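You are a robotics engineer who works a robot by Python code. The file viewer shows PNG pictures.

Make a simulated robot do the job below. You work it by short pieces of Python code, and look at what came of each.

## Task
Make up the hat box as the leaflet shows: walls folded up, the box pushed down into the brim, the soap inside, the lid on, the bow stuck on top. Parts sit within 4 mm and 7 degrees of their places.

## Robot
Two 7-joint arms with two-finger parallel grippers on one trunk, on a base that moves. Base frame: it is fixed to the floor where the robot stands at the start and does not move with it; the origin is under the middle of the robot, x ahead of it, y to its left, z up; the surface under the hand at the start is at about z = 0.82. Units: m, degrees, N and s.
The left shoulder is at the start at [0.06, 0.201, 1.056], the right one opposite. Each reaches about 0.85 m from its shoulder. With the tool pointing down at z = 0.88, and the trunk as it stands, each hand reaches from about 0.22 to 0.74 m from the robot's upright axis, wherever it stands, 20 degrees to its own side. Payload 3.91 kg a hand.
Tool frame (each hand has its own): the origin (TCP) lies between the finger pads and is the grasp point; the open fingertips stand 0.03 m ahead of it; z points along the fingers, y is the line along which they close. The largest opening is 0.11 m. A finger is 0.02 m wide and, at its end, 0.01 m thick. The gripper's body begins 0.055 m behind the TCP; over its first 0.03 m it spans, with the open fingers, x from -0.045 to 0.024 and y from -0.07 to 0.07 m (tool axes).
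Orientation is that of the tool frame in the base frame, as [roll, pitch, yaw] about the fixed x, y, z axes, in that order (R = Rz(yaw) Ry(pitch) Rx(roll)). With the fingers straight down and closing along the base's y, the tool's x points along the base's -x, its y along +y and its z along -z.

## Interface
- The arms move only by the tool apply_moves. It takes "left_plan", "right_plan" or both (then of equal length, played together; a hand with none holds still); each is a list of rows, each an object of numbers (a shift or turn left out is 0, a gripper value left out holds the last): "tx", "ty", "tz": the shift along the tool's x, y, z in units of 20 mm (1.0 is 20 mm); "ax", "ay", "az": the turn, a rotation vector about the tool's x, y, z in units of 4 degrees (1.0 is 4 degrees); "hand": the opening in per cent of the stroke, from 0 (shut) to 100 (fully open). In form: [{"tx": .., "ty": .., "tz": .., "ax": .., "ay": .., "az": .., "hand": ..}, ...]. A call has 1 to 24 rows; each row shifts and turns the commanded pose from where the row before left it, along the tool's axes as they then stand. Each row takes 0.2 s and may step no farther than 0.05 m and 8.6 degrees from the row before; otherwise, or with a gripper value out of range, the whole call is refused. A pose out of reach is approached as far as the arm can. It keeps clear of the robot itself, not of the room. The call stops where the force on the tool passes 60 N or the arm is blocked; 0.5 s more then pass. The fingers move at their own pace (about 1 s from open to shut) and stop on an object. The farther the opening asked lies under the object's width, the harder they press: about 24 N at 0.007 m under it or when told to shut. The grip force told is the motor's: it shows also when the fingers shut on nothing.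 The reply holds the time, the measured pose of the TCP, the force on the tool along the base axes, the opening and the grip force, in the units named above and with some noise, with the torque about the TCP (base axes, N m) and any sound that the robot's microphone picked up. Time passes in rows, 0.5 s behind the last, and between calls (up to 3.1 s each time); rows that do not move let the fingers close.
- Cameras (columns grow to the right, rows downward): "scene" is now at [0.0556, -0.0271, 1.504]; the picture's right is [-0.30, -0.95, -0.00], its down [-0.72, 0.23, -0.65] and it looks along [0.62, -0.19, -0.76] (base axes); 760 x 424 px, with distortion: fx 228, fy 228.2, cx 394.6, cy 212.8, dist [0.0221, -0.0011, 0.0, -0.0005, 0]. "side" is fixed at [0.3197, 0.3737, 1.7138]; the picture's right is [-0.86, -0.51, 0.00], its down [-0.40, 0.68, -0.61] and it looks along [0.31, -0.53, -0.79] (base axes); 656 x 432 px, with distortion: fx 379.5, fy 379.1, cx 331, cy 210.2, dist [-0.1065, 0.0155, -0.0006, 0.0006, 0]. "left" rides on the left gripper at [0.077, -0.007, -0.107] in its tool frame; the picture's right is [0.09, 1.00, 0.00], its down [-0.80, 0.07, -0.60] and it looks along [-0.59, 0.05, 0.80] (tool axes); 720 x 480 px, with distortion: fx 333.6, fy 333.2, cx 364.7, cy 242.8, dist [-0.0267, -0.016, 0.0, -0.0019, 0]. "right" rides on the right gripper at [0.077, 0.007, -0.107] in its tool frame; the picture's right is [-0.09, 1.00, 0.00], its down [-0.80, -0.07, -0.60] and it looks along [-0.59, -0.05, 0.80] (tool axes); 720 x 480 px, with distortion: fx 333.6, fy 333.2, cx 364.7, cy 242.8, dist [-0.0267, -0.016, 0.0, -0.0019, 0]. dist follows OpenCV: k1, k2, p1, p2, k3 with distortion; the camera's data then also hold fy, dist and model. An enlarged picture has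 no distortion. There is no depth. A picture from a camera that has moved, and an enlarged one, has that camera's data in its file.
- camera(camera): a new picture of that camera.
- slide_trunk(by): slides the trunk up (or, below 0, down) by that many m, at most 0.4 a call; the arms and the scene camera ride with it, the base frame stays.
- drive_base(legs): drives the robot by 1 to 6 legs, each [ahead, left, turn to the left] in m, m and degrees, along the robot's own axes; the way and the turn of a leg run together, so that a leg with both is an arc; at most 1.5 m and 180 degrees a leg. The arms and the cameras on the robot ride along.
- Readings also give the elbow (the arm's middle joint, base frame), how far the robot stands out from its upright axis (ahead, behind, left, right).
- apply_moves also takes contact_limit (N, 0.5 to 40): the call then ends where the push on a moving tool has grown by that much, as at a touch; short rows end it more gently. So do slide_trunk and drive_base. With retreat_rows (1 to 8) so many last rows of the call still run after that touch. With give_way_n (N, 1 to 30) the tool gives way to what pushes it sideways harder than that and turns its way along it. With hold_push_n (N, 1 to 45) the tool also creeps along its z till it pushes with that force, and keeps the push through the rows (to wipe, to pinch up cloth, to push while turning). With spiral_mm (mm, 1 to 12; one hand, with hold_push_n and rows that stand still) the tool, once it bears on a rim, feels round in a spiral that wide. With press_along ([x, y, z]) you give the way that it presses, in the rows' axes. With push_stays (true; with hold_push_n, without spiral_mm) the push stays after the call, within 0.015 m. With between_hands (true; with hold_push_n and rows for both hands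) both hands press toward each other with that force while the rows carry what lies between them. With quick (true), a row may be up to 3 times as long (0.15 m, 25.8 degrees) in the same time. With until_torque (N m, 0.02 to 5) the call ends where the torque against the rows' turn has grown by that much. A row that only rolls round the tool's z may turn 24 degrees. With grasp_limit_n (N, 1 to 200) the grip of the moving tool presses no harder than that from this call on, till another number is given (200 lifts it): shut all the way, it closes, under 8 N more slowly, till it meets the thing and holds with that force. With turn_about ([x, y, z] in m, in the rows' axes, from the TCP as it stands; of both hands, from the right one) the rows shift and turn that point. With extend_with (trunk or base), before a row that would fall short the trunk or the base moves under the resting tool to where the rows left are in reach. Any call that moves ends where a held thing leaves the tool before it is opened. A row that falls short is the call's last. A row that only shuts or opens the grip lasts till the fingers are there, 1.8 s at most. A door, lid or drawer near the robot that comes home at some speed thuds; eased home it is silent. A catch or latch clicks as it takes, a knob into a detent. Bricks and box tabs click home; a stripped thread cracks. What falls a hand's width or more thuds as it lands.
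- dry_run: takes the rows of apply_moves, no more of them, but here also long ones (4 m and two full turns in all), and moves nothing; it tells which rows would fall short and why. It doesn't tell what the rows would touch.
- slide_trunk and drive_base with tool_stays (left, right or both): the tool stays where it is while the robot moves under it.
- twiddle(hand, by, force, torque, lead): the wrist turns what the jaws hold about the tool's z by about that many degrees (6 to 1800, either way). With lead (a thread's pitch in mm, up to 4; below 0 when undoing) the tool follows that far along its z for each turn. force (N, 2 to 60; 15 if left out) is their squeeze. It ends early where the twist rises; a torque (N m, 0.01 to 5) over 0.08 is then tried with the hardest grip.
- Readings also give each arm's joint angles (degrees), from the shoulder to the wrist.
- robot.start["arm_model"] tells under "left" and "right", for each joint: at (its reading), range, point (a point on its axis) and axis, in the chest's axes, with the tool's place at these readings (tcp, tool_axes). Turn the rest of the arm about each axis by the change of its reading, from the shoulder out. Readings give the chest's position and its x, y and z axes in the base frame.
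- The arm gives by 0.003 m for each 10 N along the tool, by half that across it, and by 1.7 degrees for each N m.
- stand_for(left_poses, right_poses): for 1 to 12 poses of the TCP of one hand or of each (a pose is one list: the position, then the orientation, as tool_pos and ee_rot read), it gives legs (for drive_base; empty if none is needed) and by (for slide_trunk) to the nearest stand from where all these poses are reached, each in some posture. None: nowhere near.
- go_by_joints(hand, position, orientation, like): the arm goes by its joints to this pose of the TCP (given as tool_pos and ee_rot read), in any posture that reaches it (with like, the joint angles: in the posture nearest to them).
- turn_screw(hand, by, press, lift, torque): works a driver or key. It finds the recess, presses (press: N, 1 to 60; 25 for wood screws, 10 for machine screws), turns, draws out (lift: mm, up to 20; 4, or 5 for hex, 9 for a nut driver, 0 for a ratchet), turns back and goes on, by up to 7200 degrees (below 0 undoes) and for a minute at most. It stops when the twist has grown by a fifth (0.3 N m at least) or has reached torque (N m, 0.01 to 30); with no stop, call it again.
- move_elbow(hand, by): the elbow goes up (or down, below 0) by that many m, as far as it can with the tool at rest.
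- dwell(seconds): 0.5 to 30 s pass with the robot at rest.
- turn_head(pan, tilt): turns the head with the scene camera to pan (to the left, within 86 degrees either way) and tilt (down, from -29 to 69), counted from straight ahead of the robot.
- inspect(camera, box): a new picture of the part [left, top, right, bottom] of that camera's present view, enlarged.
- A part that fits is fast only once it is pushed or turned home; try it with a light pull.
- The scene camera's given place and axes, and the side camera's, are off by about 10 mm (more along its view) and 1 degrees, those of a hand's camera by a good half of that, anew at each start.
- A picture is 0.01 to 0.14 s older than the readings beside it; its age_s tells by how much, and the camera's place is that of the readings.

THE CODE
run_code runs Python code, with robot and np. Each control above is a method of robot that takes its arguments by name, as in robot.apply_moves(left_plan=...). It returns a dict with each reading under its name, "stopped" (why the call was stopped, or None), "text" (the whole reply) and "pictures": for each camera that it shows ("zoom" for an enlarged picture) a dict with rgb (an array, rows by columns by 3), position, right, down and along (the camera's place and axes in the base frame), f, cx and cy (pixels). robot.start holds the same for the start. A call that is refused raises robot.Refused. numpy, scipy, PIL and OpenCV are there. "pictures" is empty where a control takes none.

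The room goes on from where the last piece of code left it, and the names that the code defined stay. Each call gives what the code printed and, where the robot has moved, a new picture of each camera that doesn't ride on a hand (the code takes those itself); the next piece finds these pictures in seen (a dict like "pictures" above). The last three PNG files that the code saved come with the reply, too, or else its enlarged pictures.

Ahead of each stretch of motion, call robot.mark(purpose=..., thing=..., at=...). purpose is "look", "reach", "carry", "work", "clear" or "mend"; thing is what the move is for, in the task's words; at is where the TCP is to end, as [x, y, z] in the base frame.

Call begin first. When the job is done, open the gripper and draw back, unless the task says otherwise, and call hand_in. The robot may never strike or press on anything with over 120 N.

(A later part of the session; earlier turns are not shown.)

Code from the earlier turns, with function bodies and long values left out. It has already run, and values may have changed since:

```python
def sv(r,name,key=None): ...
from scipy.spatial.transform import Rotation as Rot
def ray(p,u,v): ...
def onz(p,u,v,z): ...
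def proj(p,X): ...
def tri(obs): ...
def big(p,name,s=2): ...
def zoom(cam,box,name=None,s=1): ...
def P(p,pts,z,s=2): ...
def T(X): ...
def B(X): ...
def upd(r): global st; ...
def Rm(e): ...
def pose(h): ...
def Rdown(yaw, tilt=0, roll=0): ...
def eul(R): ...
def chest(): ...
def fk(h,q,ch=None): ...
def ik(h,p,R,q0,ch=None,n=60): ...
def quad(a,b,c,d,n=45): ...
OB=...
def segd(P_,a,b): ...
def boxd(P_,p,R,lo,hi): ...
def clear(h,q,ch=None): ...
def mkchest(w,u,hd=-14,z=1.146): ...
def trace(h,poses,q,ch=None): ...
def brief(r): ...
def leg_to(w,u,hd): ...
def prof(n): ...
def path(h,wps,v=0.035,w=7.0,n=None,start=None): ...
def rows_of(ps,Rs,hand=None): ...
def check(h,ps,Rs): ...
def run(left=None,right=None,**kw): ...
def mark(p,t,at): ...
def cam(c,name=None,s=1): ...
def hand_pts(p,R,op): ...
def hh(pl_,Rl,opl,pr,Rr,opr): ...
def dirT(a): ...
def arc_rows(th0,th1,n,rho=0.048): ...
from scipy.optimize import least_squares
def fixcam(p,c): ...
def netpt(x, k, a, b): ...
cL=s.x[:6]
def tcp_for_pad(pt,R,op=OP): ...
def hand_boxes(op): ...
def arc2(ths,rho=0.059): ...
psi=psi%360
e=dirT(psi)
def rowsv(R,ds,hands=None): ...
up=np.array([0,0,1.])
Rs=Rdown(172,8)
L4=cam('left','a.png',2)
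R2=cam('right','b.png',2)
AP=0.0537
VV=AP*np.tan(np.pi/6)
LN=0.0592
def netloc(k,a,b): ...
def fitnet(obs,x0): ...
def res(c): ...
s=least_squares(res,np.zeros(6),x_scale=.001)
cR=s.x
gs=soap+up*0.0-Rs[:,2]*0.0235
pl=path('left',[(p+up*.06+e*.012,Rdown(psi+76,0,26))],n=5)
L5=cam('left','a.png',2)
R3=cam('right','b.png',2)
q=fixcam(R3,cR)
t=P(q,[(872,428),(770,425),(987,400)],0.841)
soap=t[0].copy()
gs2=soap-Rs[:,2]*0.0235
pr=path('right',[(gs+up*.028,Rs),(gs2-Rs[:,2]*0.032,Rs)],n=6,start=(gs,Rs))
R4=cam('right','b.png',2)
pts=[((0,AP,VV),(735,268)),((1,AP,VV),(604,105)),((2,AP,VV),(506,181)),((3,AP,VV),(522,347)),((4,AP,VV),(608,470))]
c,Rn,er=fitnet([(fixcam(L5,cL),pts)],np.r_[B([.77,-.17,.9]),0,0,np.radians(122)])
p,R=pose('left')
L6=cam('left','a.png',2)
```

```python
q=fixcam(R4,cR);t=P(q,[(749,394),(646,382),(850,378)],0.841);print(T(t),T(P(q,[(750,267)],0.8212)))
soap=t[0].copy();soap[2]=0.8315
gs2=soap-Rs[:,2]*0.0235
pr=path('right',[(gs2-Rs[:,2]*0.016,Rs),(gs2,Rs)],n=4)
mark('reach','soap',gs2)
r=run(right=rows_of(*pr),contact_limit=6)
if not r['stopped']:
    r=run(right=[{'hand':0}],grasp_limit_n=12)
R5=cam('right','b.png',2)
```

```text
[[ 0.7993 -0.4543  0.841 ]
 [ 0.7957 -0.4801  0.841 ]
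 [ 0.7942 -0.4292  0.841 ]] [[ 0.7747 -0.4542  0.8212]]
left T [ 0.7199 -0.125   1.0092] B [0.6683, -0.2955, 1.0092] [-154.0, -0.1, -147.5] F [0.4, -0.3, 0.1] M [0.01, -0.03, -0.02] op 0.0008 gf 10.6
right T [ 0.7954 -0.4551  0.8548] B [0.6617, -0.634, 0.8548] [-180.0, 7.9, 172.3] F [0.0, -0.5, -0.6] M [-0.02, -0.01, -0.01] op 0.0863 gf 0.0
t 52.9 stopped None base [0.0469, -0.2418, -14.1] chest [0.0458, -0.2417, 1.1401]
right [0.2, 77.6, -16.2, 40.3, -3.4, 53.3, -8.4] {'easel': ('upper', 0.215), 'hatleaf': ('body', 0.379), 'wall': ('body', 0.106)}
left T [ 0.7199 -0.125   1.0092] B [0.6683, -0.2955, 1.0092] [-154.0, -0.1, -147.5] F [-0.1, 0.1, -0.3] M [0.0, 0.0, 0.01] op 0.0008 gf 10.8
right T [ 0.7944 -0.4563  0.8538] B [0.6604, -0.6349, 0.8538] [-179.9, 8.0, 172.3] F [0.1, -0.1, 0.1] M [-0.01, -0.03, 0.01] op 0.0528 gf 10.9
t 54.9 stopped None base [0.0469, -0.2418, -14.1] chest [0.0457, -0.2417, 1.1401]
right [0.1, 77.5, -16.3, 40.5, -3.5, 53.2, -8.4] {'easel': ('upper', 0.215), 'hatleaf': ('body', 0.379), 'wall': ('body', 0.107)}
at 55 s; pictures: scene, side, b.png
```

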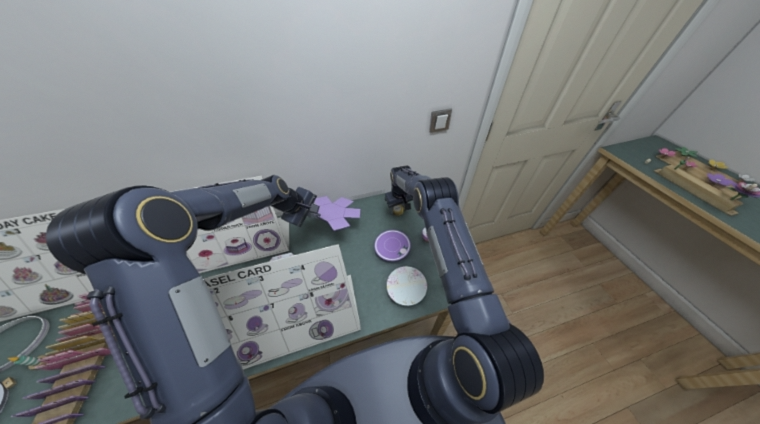

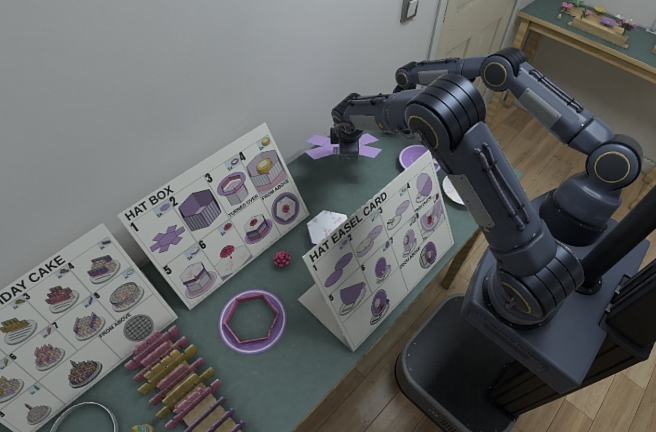

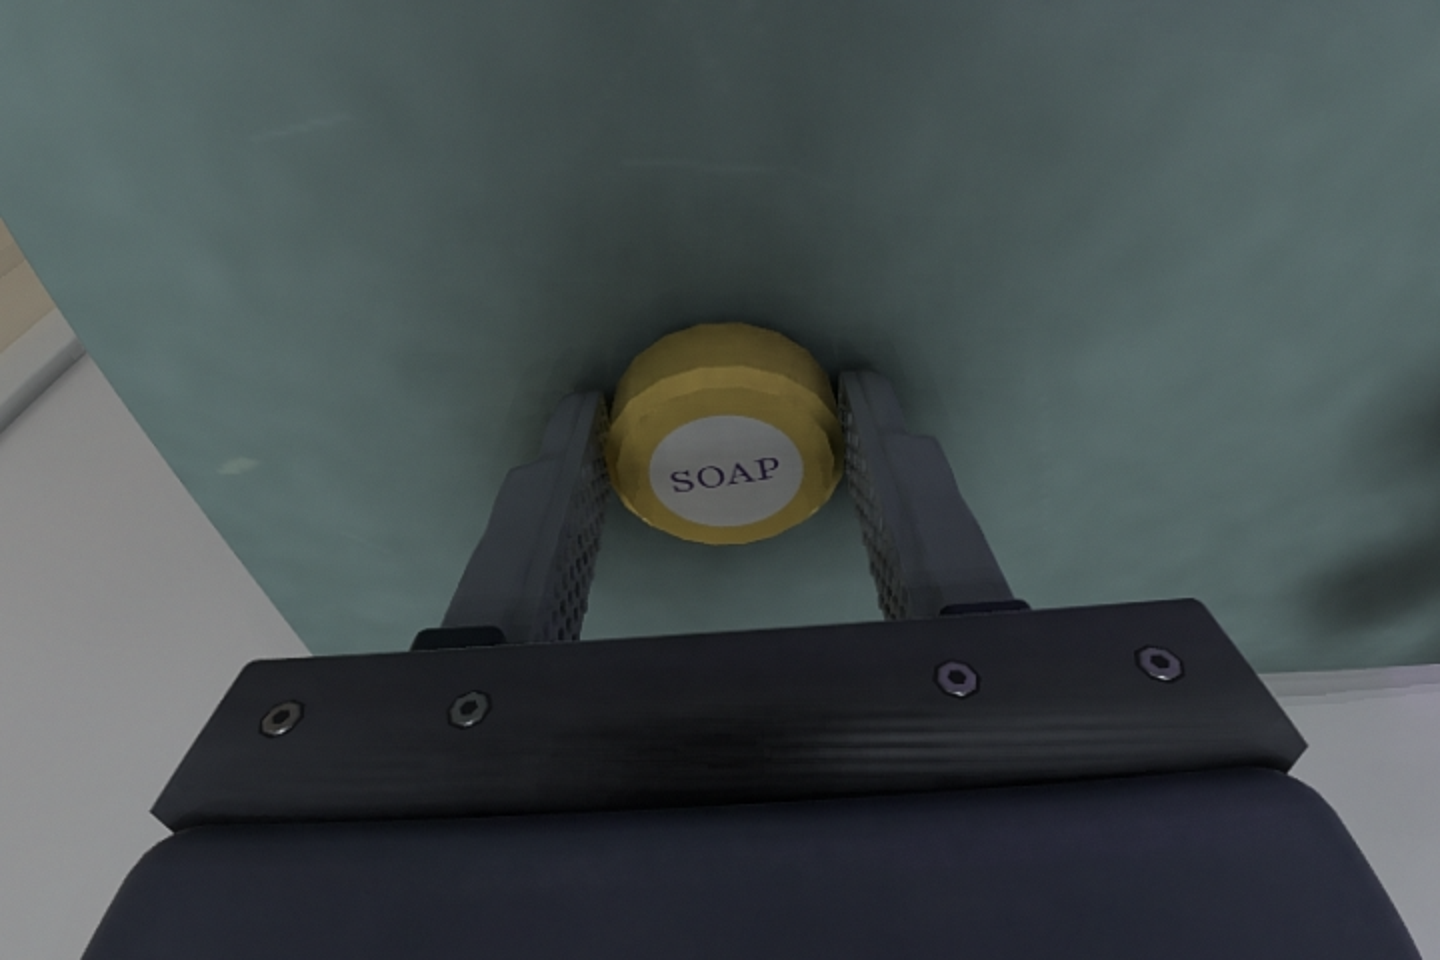

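```python
soap_in_tool=(soap-pose('right')[0])@pose('right')[1];print('soap in tool',soap_in_tool);zsoap=pose('right')[0][2]
c,Rn,er=fitnet([(fixcam(L6,cL),pts)],np.r_[B([.77,-.17,.9]),0,0,np.radians(122)])
p,R=pose('left');cN=(c-p)@R;RN=R.T@Rn
NP=np.array([netloc(k,a,b) for k in range(1,6) for a in np.linspace(0.03,AP+LN,8) for b in np.linspace(-.03,.03,5)])
from scipy.spatial import cKDTree
KD={k:cKDTree(v) for k,v in OB.items()}
def netclear(p,R):
    X=p+R@cN+NP@(R@RN).T
    return {k:round(float(t.query(X)[0].min()),3) for k,t in KD.items()},round(float(X[:,2].min()),3)
Rl=Rdown(86+76,0,27)
pl=path('left',[(B([0.70,-0.11,1.13]),Rdown(116+76,0,26.5)),(B([0.65,-0.08,1.215]),Rl)],v=0.03,w=5,n=14);check('left',*pl)
for a,b in list(zip(*pl))[::2]:print(netclear(a,b))
pr=path('right',[(B([0.78,-0.456,0.93]),Rs),(B([0.63,-0.47,1.16]),Rs)],n=14);check('right',*pr)
print(robot.dry_run(left_plan=rows_of(*pl),right_plan=rows_of(*pr))['text'])
print([round(float(hh(a,b,0,c_,d_,.053)),3) for a,b,c_,d_ in zip(*pl,*pr)])
```

```text
soap in tool [-0.0019  0.0015  0.0228]
left rows 14 maxerr 0.0001 q [-2. 34.  9. 61.  2. 86.  5.] {'easel': ('cam', 0.076), 'hatleaf': ('fing', 0.135), 'wall': ('body', 0.161)}
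({'easel': 0.127, 'hatleaf': 0.067, 'wall': 0.05}, 0.908)
({'easel': 0.125, 'hatleaf': 0.073, 'wall': 0.056}, 0.938)
({'easel': 0.119, 'hatleaf': 0.091, 'wall': 0.074}, 0.992)
({'easel': 0.103, 'hatleaf': 0.111, 'wall': 0.091}, 1.033)
({'easel': 0.085, 'hatleaf': 0.133, 'wall': 0.111}, 1.064)
({'easel': 0.075, 'hatleaf': 0.156, 'wall': 0.136}, 1.092)
({'easel': 0.062, 'hatleaf': 0.179, 'wall': 0.166}, 1.111)
({'easel': 0.059, 'hatleaf': 0.19, 'wall': 0.179}, 1.117)
right rows 14 maxerr 0.0002 q [-19.  26. -22.  81. -11.  67.  -4.] {'easel': ('upper', 0.214), 'hatleaf': ('body', 0.38), 'wall': ('body', 0.105)}
every row is in reach
[0.243, 0.243, 0.244, 0.246, 0.248, 0.251, 0.253, 0.256, 0.261, 0.266, 0.271, 0.275, 0.279, 0.282, 0.284]
at 55 s; pictures: scene, side
```

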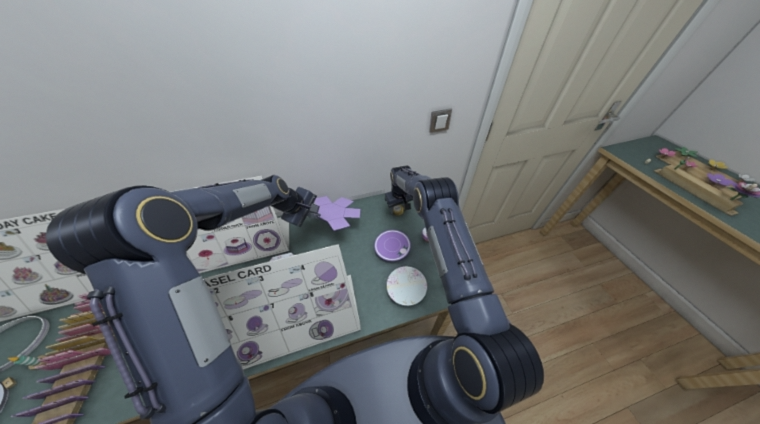

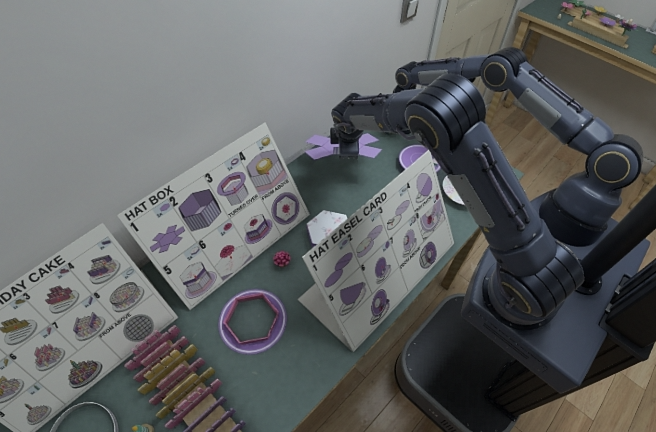

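```python
mark('carry','box (card) and soap',pl[0][-1])
r=run(left=rows_of(*pl),right=rows_of(*pr))
L7=cam('left','a.png',2)
zb1=zoom('side',[198,283,308,356],'b.png',2)
zl1=zoom('side',[262,202,372,275],'c.png',2)
```

```text
left T [ 0.6491 -0.0808  1.2155] B [0.6103, -0.2354, 1.2155] [-153.0, 0.0, 161.9] F [-0.1, -0.4, 0.7] M [0.01, 0.0, -0.03] op 0.0008 gf 10.0
right T [ 0.6312 -0.4699  1.1612] B [0.4988, -0.6086, 1.1612] [-179.8, 7.9, 171.8] F [-0.7, -0.4, -0.7] M [-0.01, 0.02, -0.04] op 0.0528 gf 10.8
t 58.2 stopped None base [0.0469, -0.2418, -14.1] chest [0.0457, -0.2423, 1.1405]
left [-1.7, 33.2, 8.5, 62.3, 2.4, 85.4, 4.9] {'easel': ('fing', 0.142), 'hatleaf': ('fing', 0.234), 'wall': ('j6', 0.242)}
right [-19.8, 25.7, -22.3, 80.7, -10.5, 67.3, -3.7] {'easel': ('fing', 0.221), 'hatleaf': ('fing', 0.467), 'wall': ('body', 0.271)}
at 58 s; pictures: scene, side, a.png, b.png, c.png
```

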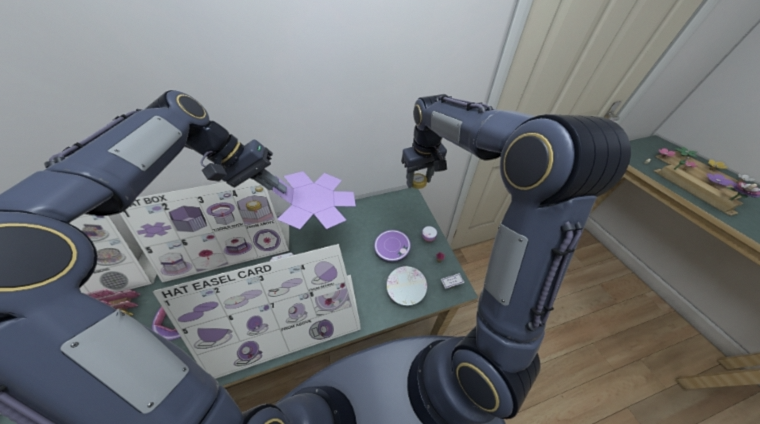

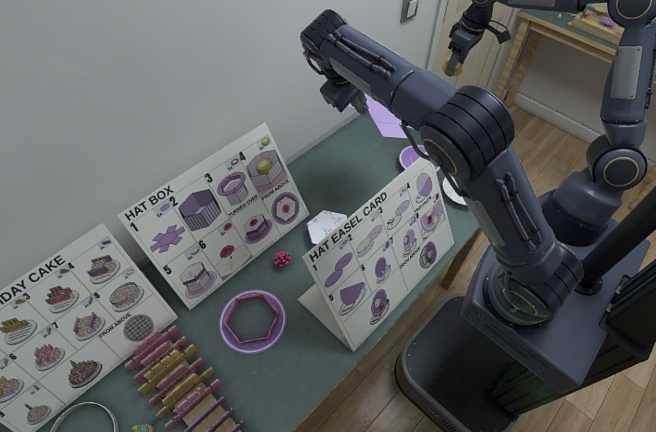

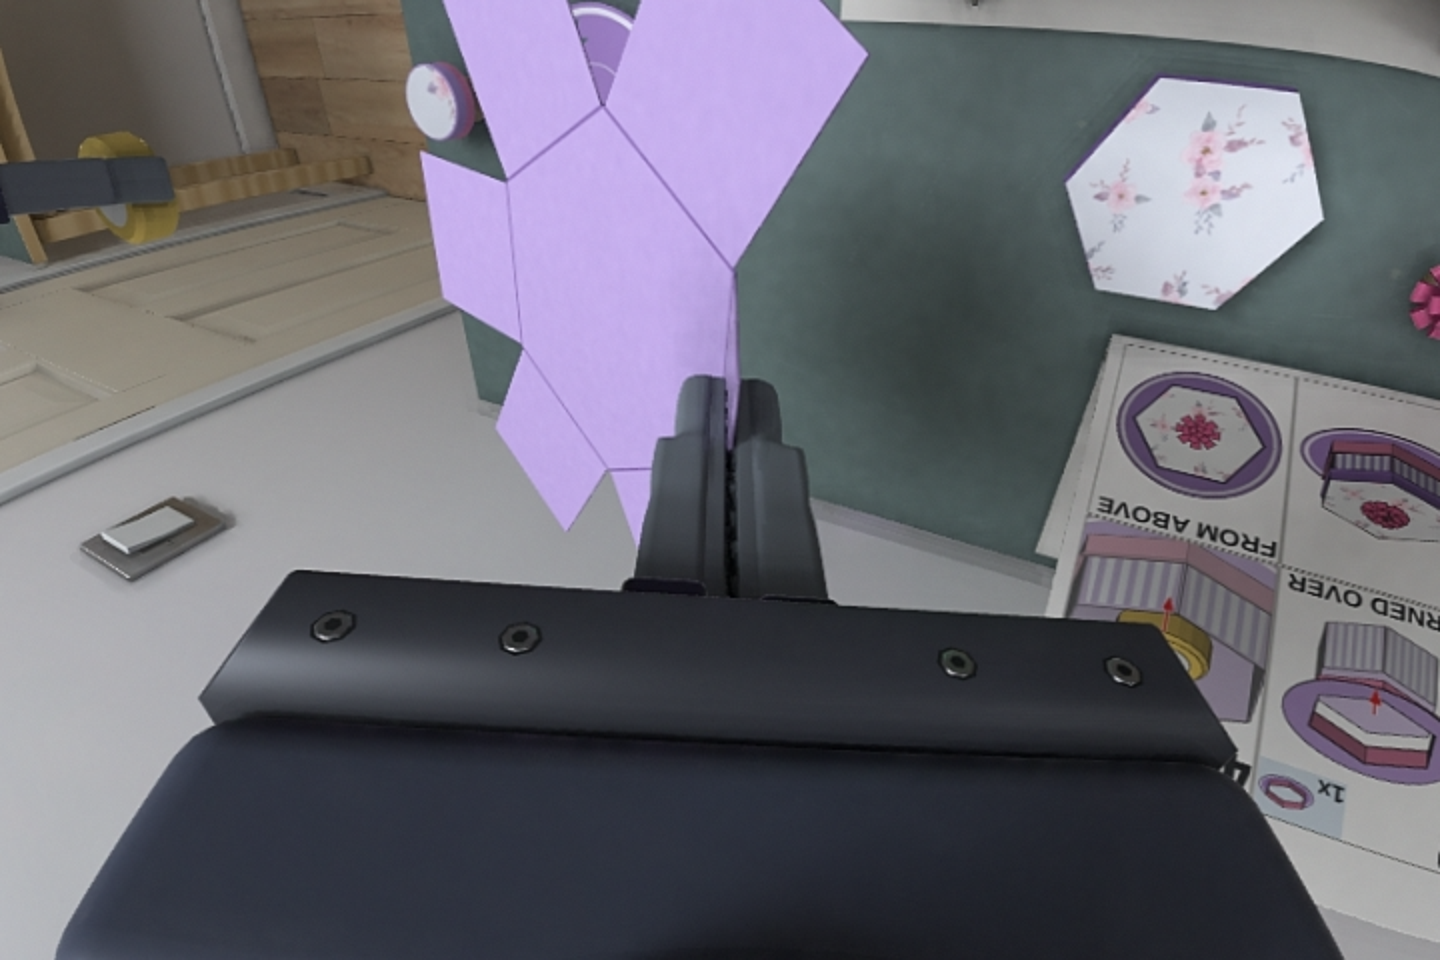

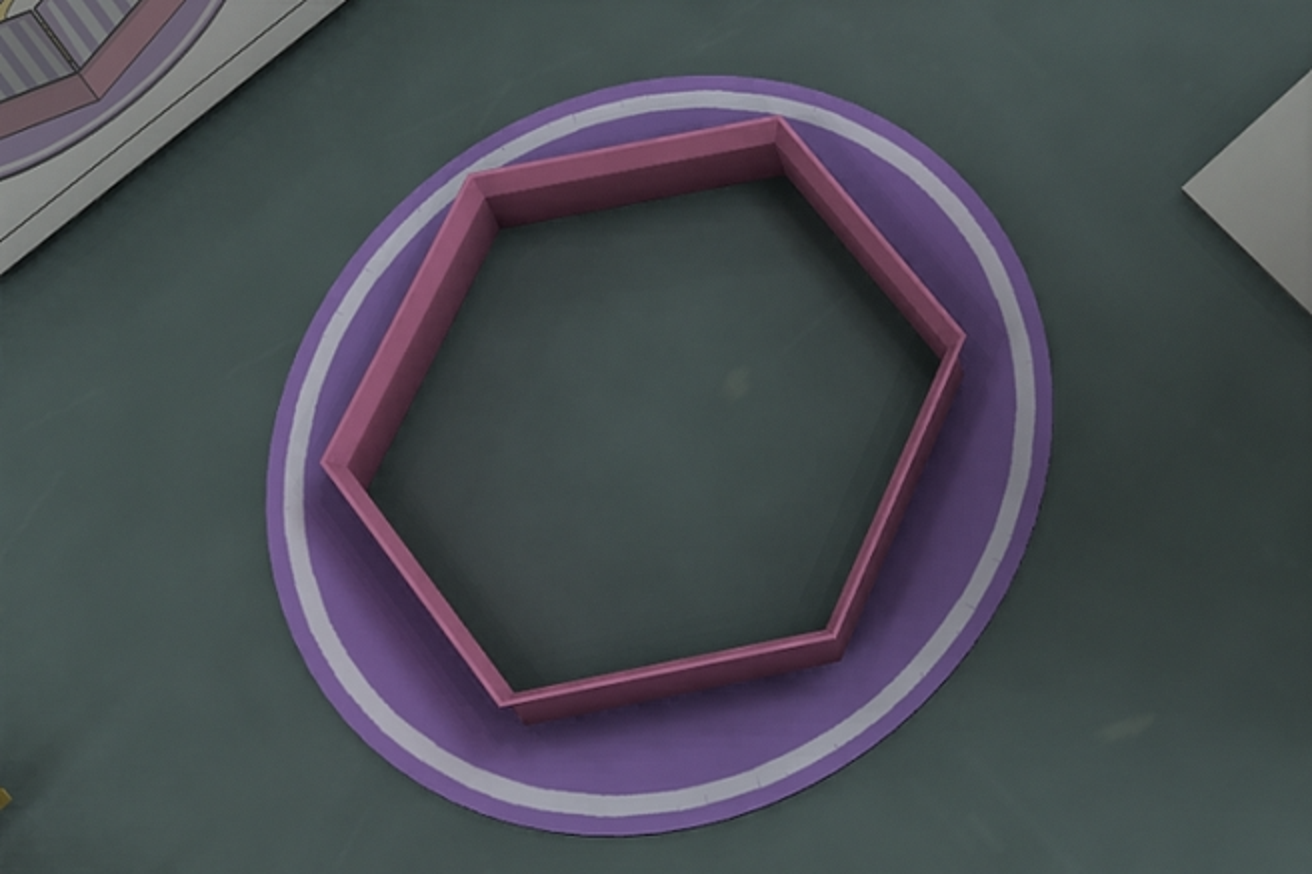

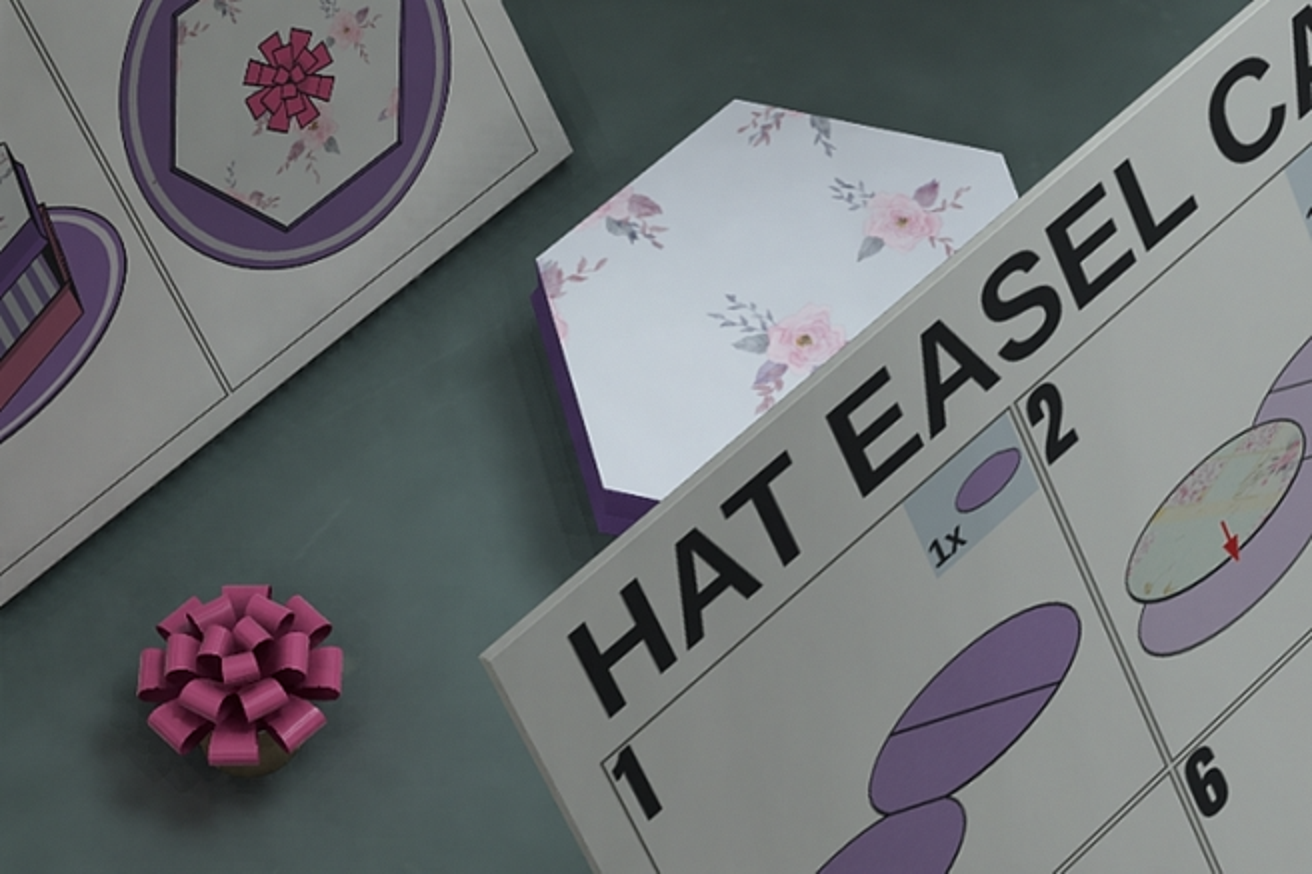

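```python
zlid7=zoom('left',[515,25,685,165],'a.png',2)
zfa=zoom('left',[545,175,655,255],'b.png',2)
mark('carry','box (card) to the brim',B([0.65,0.41,1.215]))
lg=leg_to(0.10,0.27,-14.0);print(lg)
r=upd(robot.drive_base(legs=[lg]));brief(r)
print(T(np.r_[r['robot x, y, heading'][:2],0]))
L8=cam('left','c.png',2)
```

```text
[-0.00443404337740394, 0.49326775070796586, 0.09999999999999964]
left T [0.6458 0.4125 1.2141] B [0.7264, 0.244, 1.2141] [-152.9, 0.0, 162.0] F [-0.2, 0.4, 0.7] M [-0.01, -0.02, 0.02] op 0.0008 gf 10.4
right T [0.6287 0.0244 1.16  ] B [0.6159, -0.1284, 1.16] [179.8, 8.1, 171.7] F [-0.7, 0.1, 0.3] M [0.0, -0.02, -0.02] op 0.0528 gf 10.7
t 61.2 stopped None base [0.1574, 0.2382, -14.1] chest [0.162, 0.2372, 1.1405]
[[0.0951 0.2692 0.    ]]
at 61 s; pictures: scene, side, a.png, b.png, c.png
```

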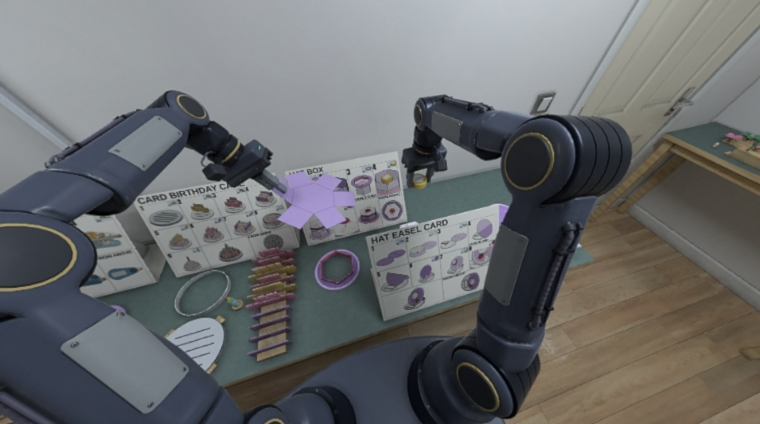

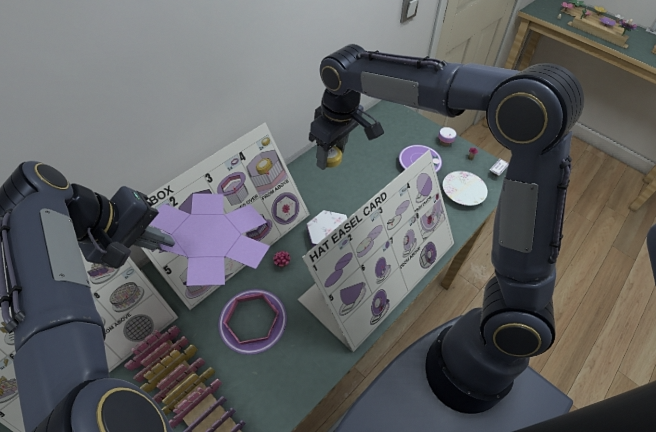

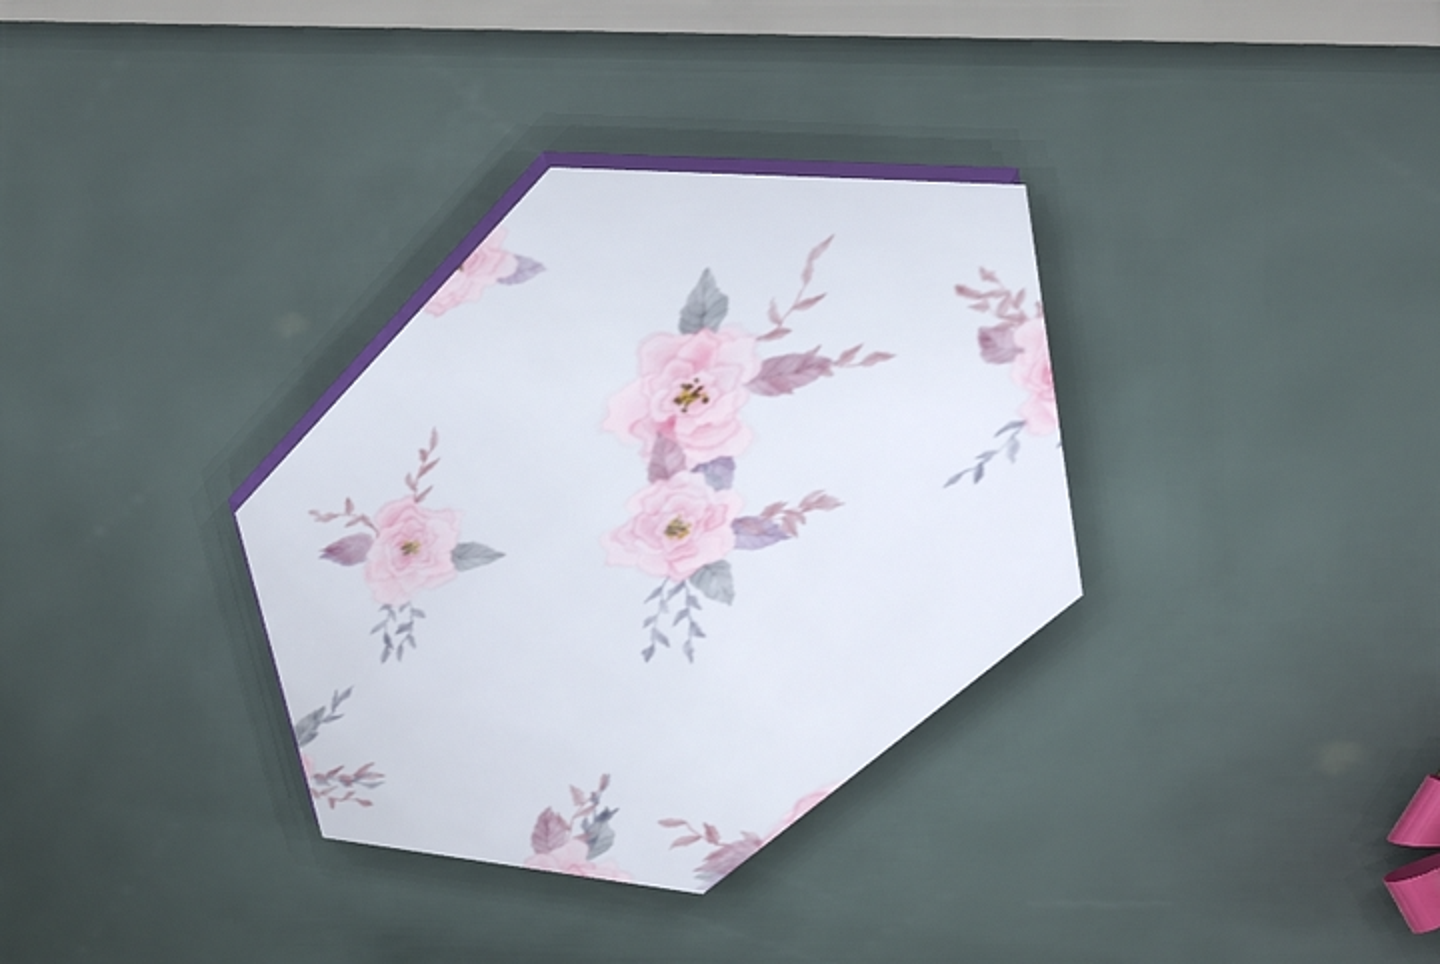

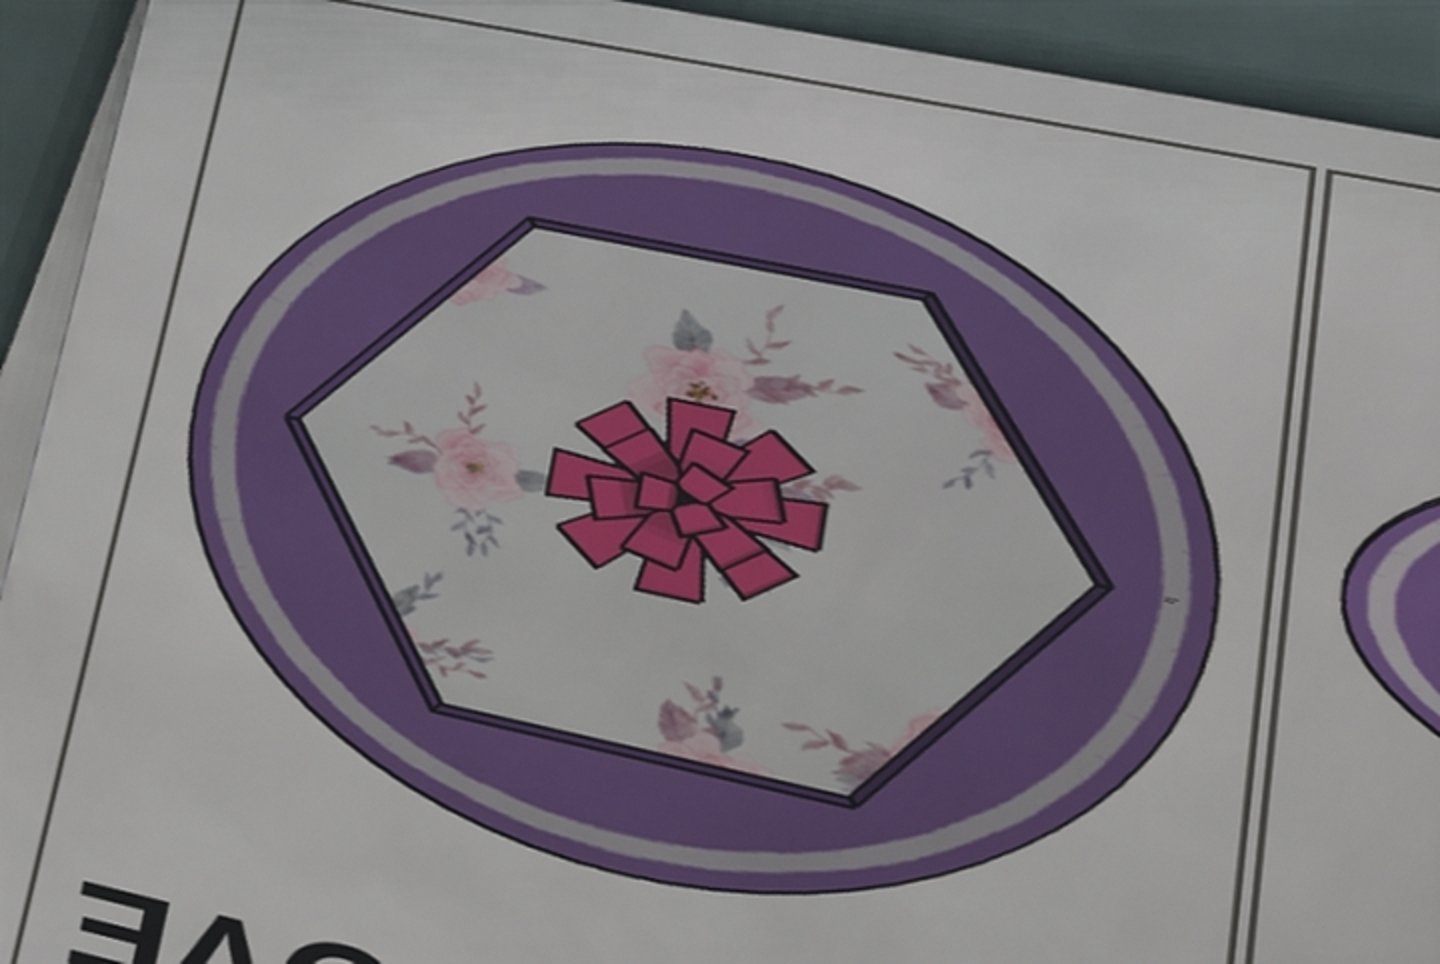

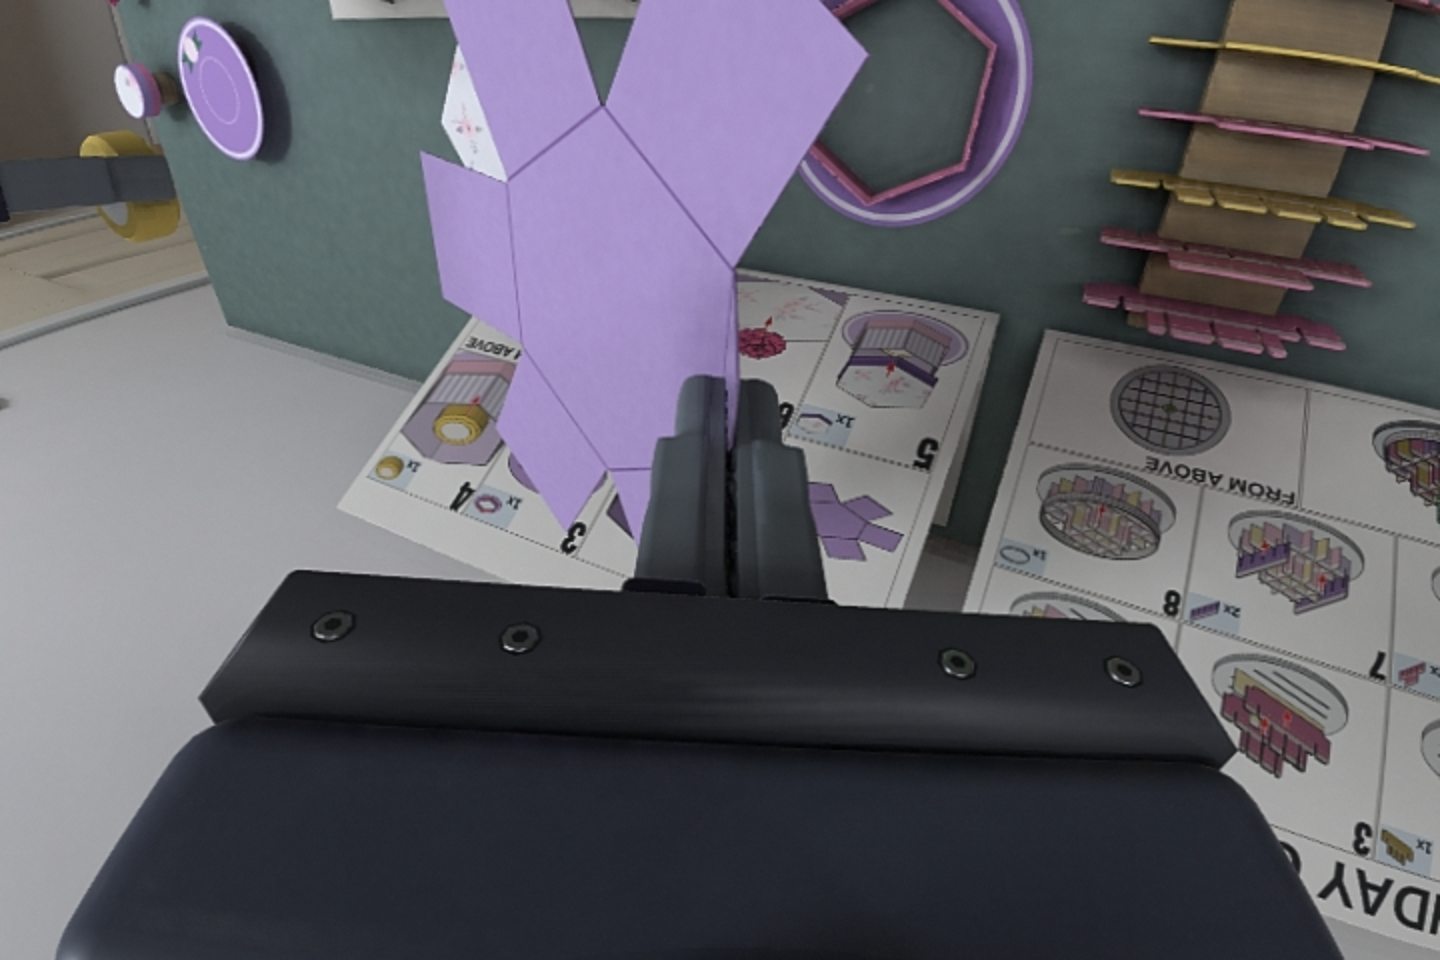

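```python
sb=zoom('scene',[240,235,400,324],'a.png',2)
sN=zoom('scene',[255,165,371,230],'b.png',2)
zN=zoom('side',[130,185,290,292],'c.png',2)
```

```text
at 61 s; pictures: a.png, b.png, c.png
```

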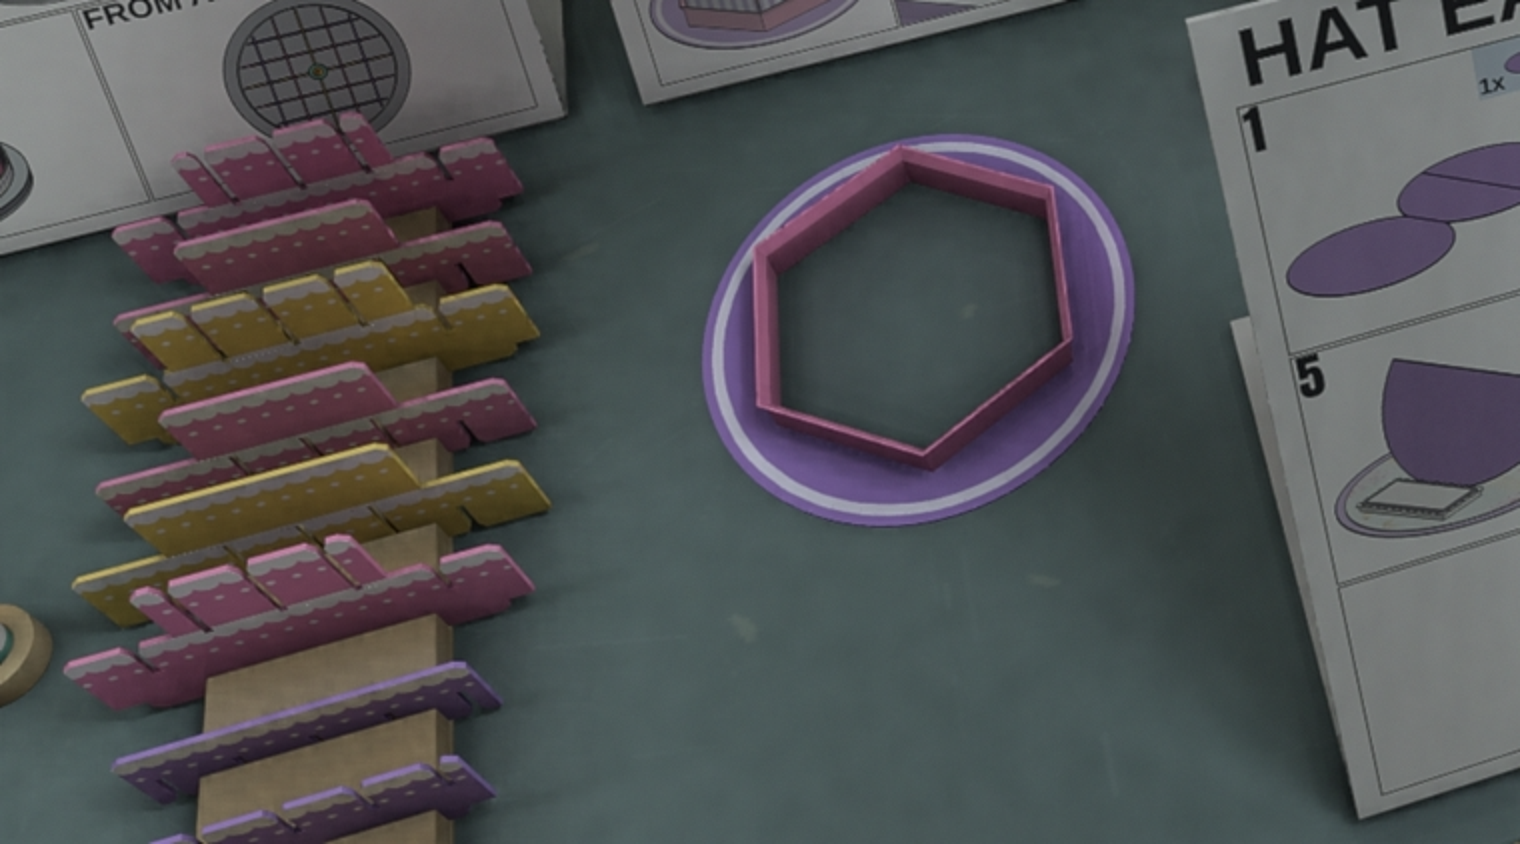

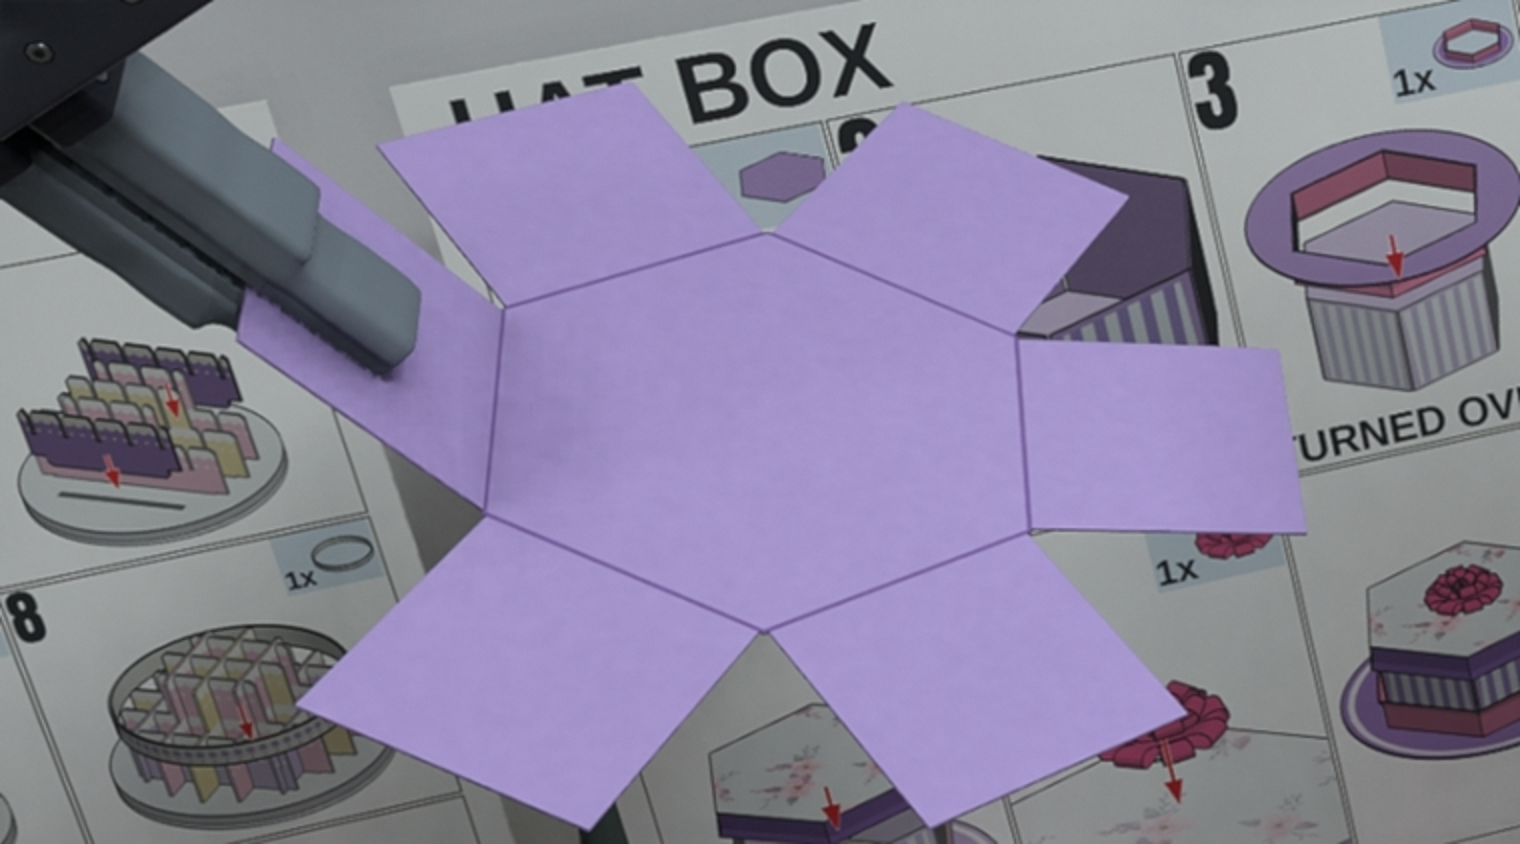

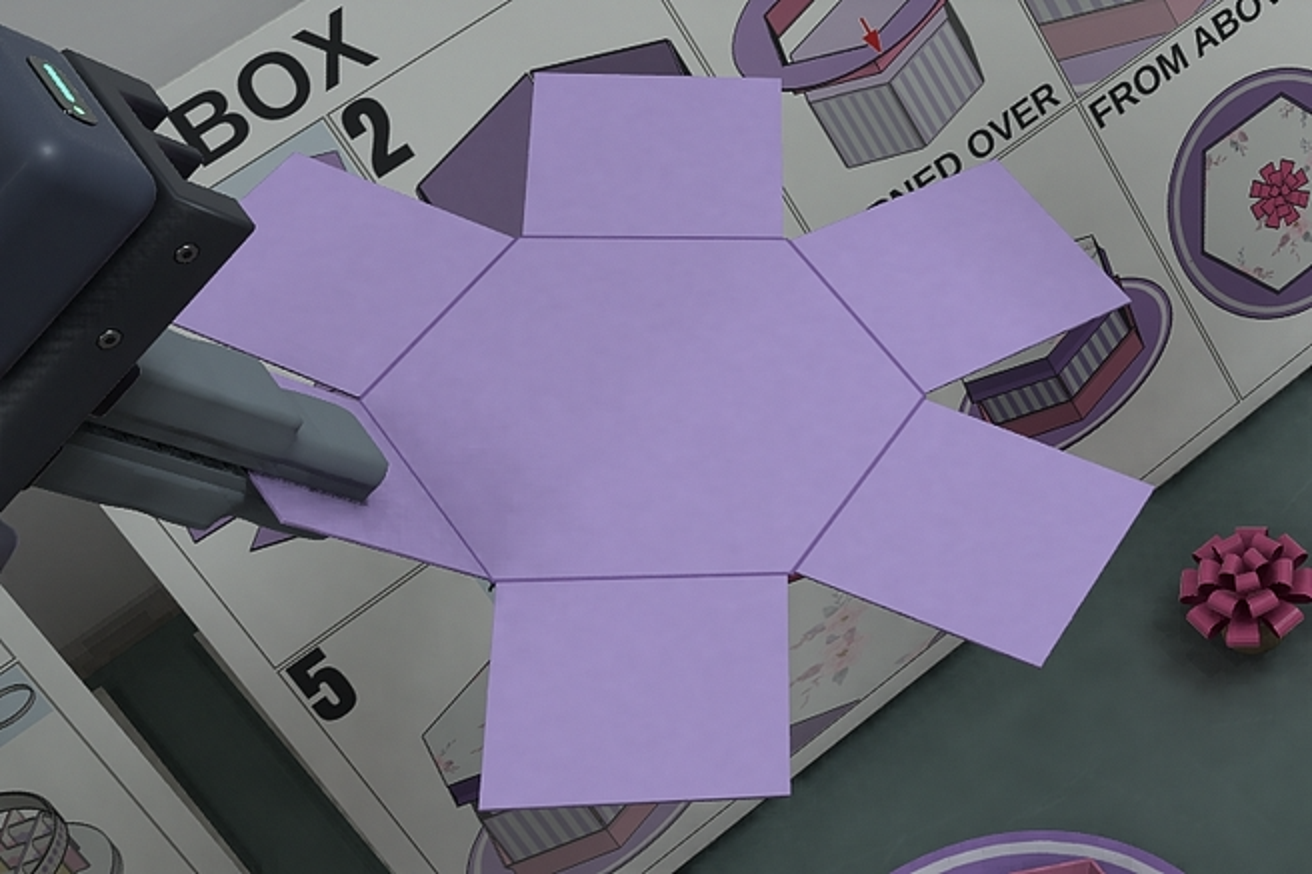

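```python
zr1=zoom('side',[110,315,270,422],'a.png',2)
lb=zoom('left',[390,0,570,120],'b.png',2)
sb2=zoom('scene',[290,240,396,299],'c.png',2)
```

```text
at 61 s; pictures: a.png, b.png, c.png
```

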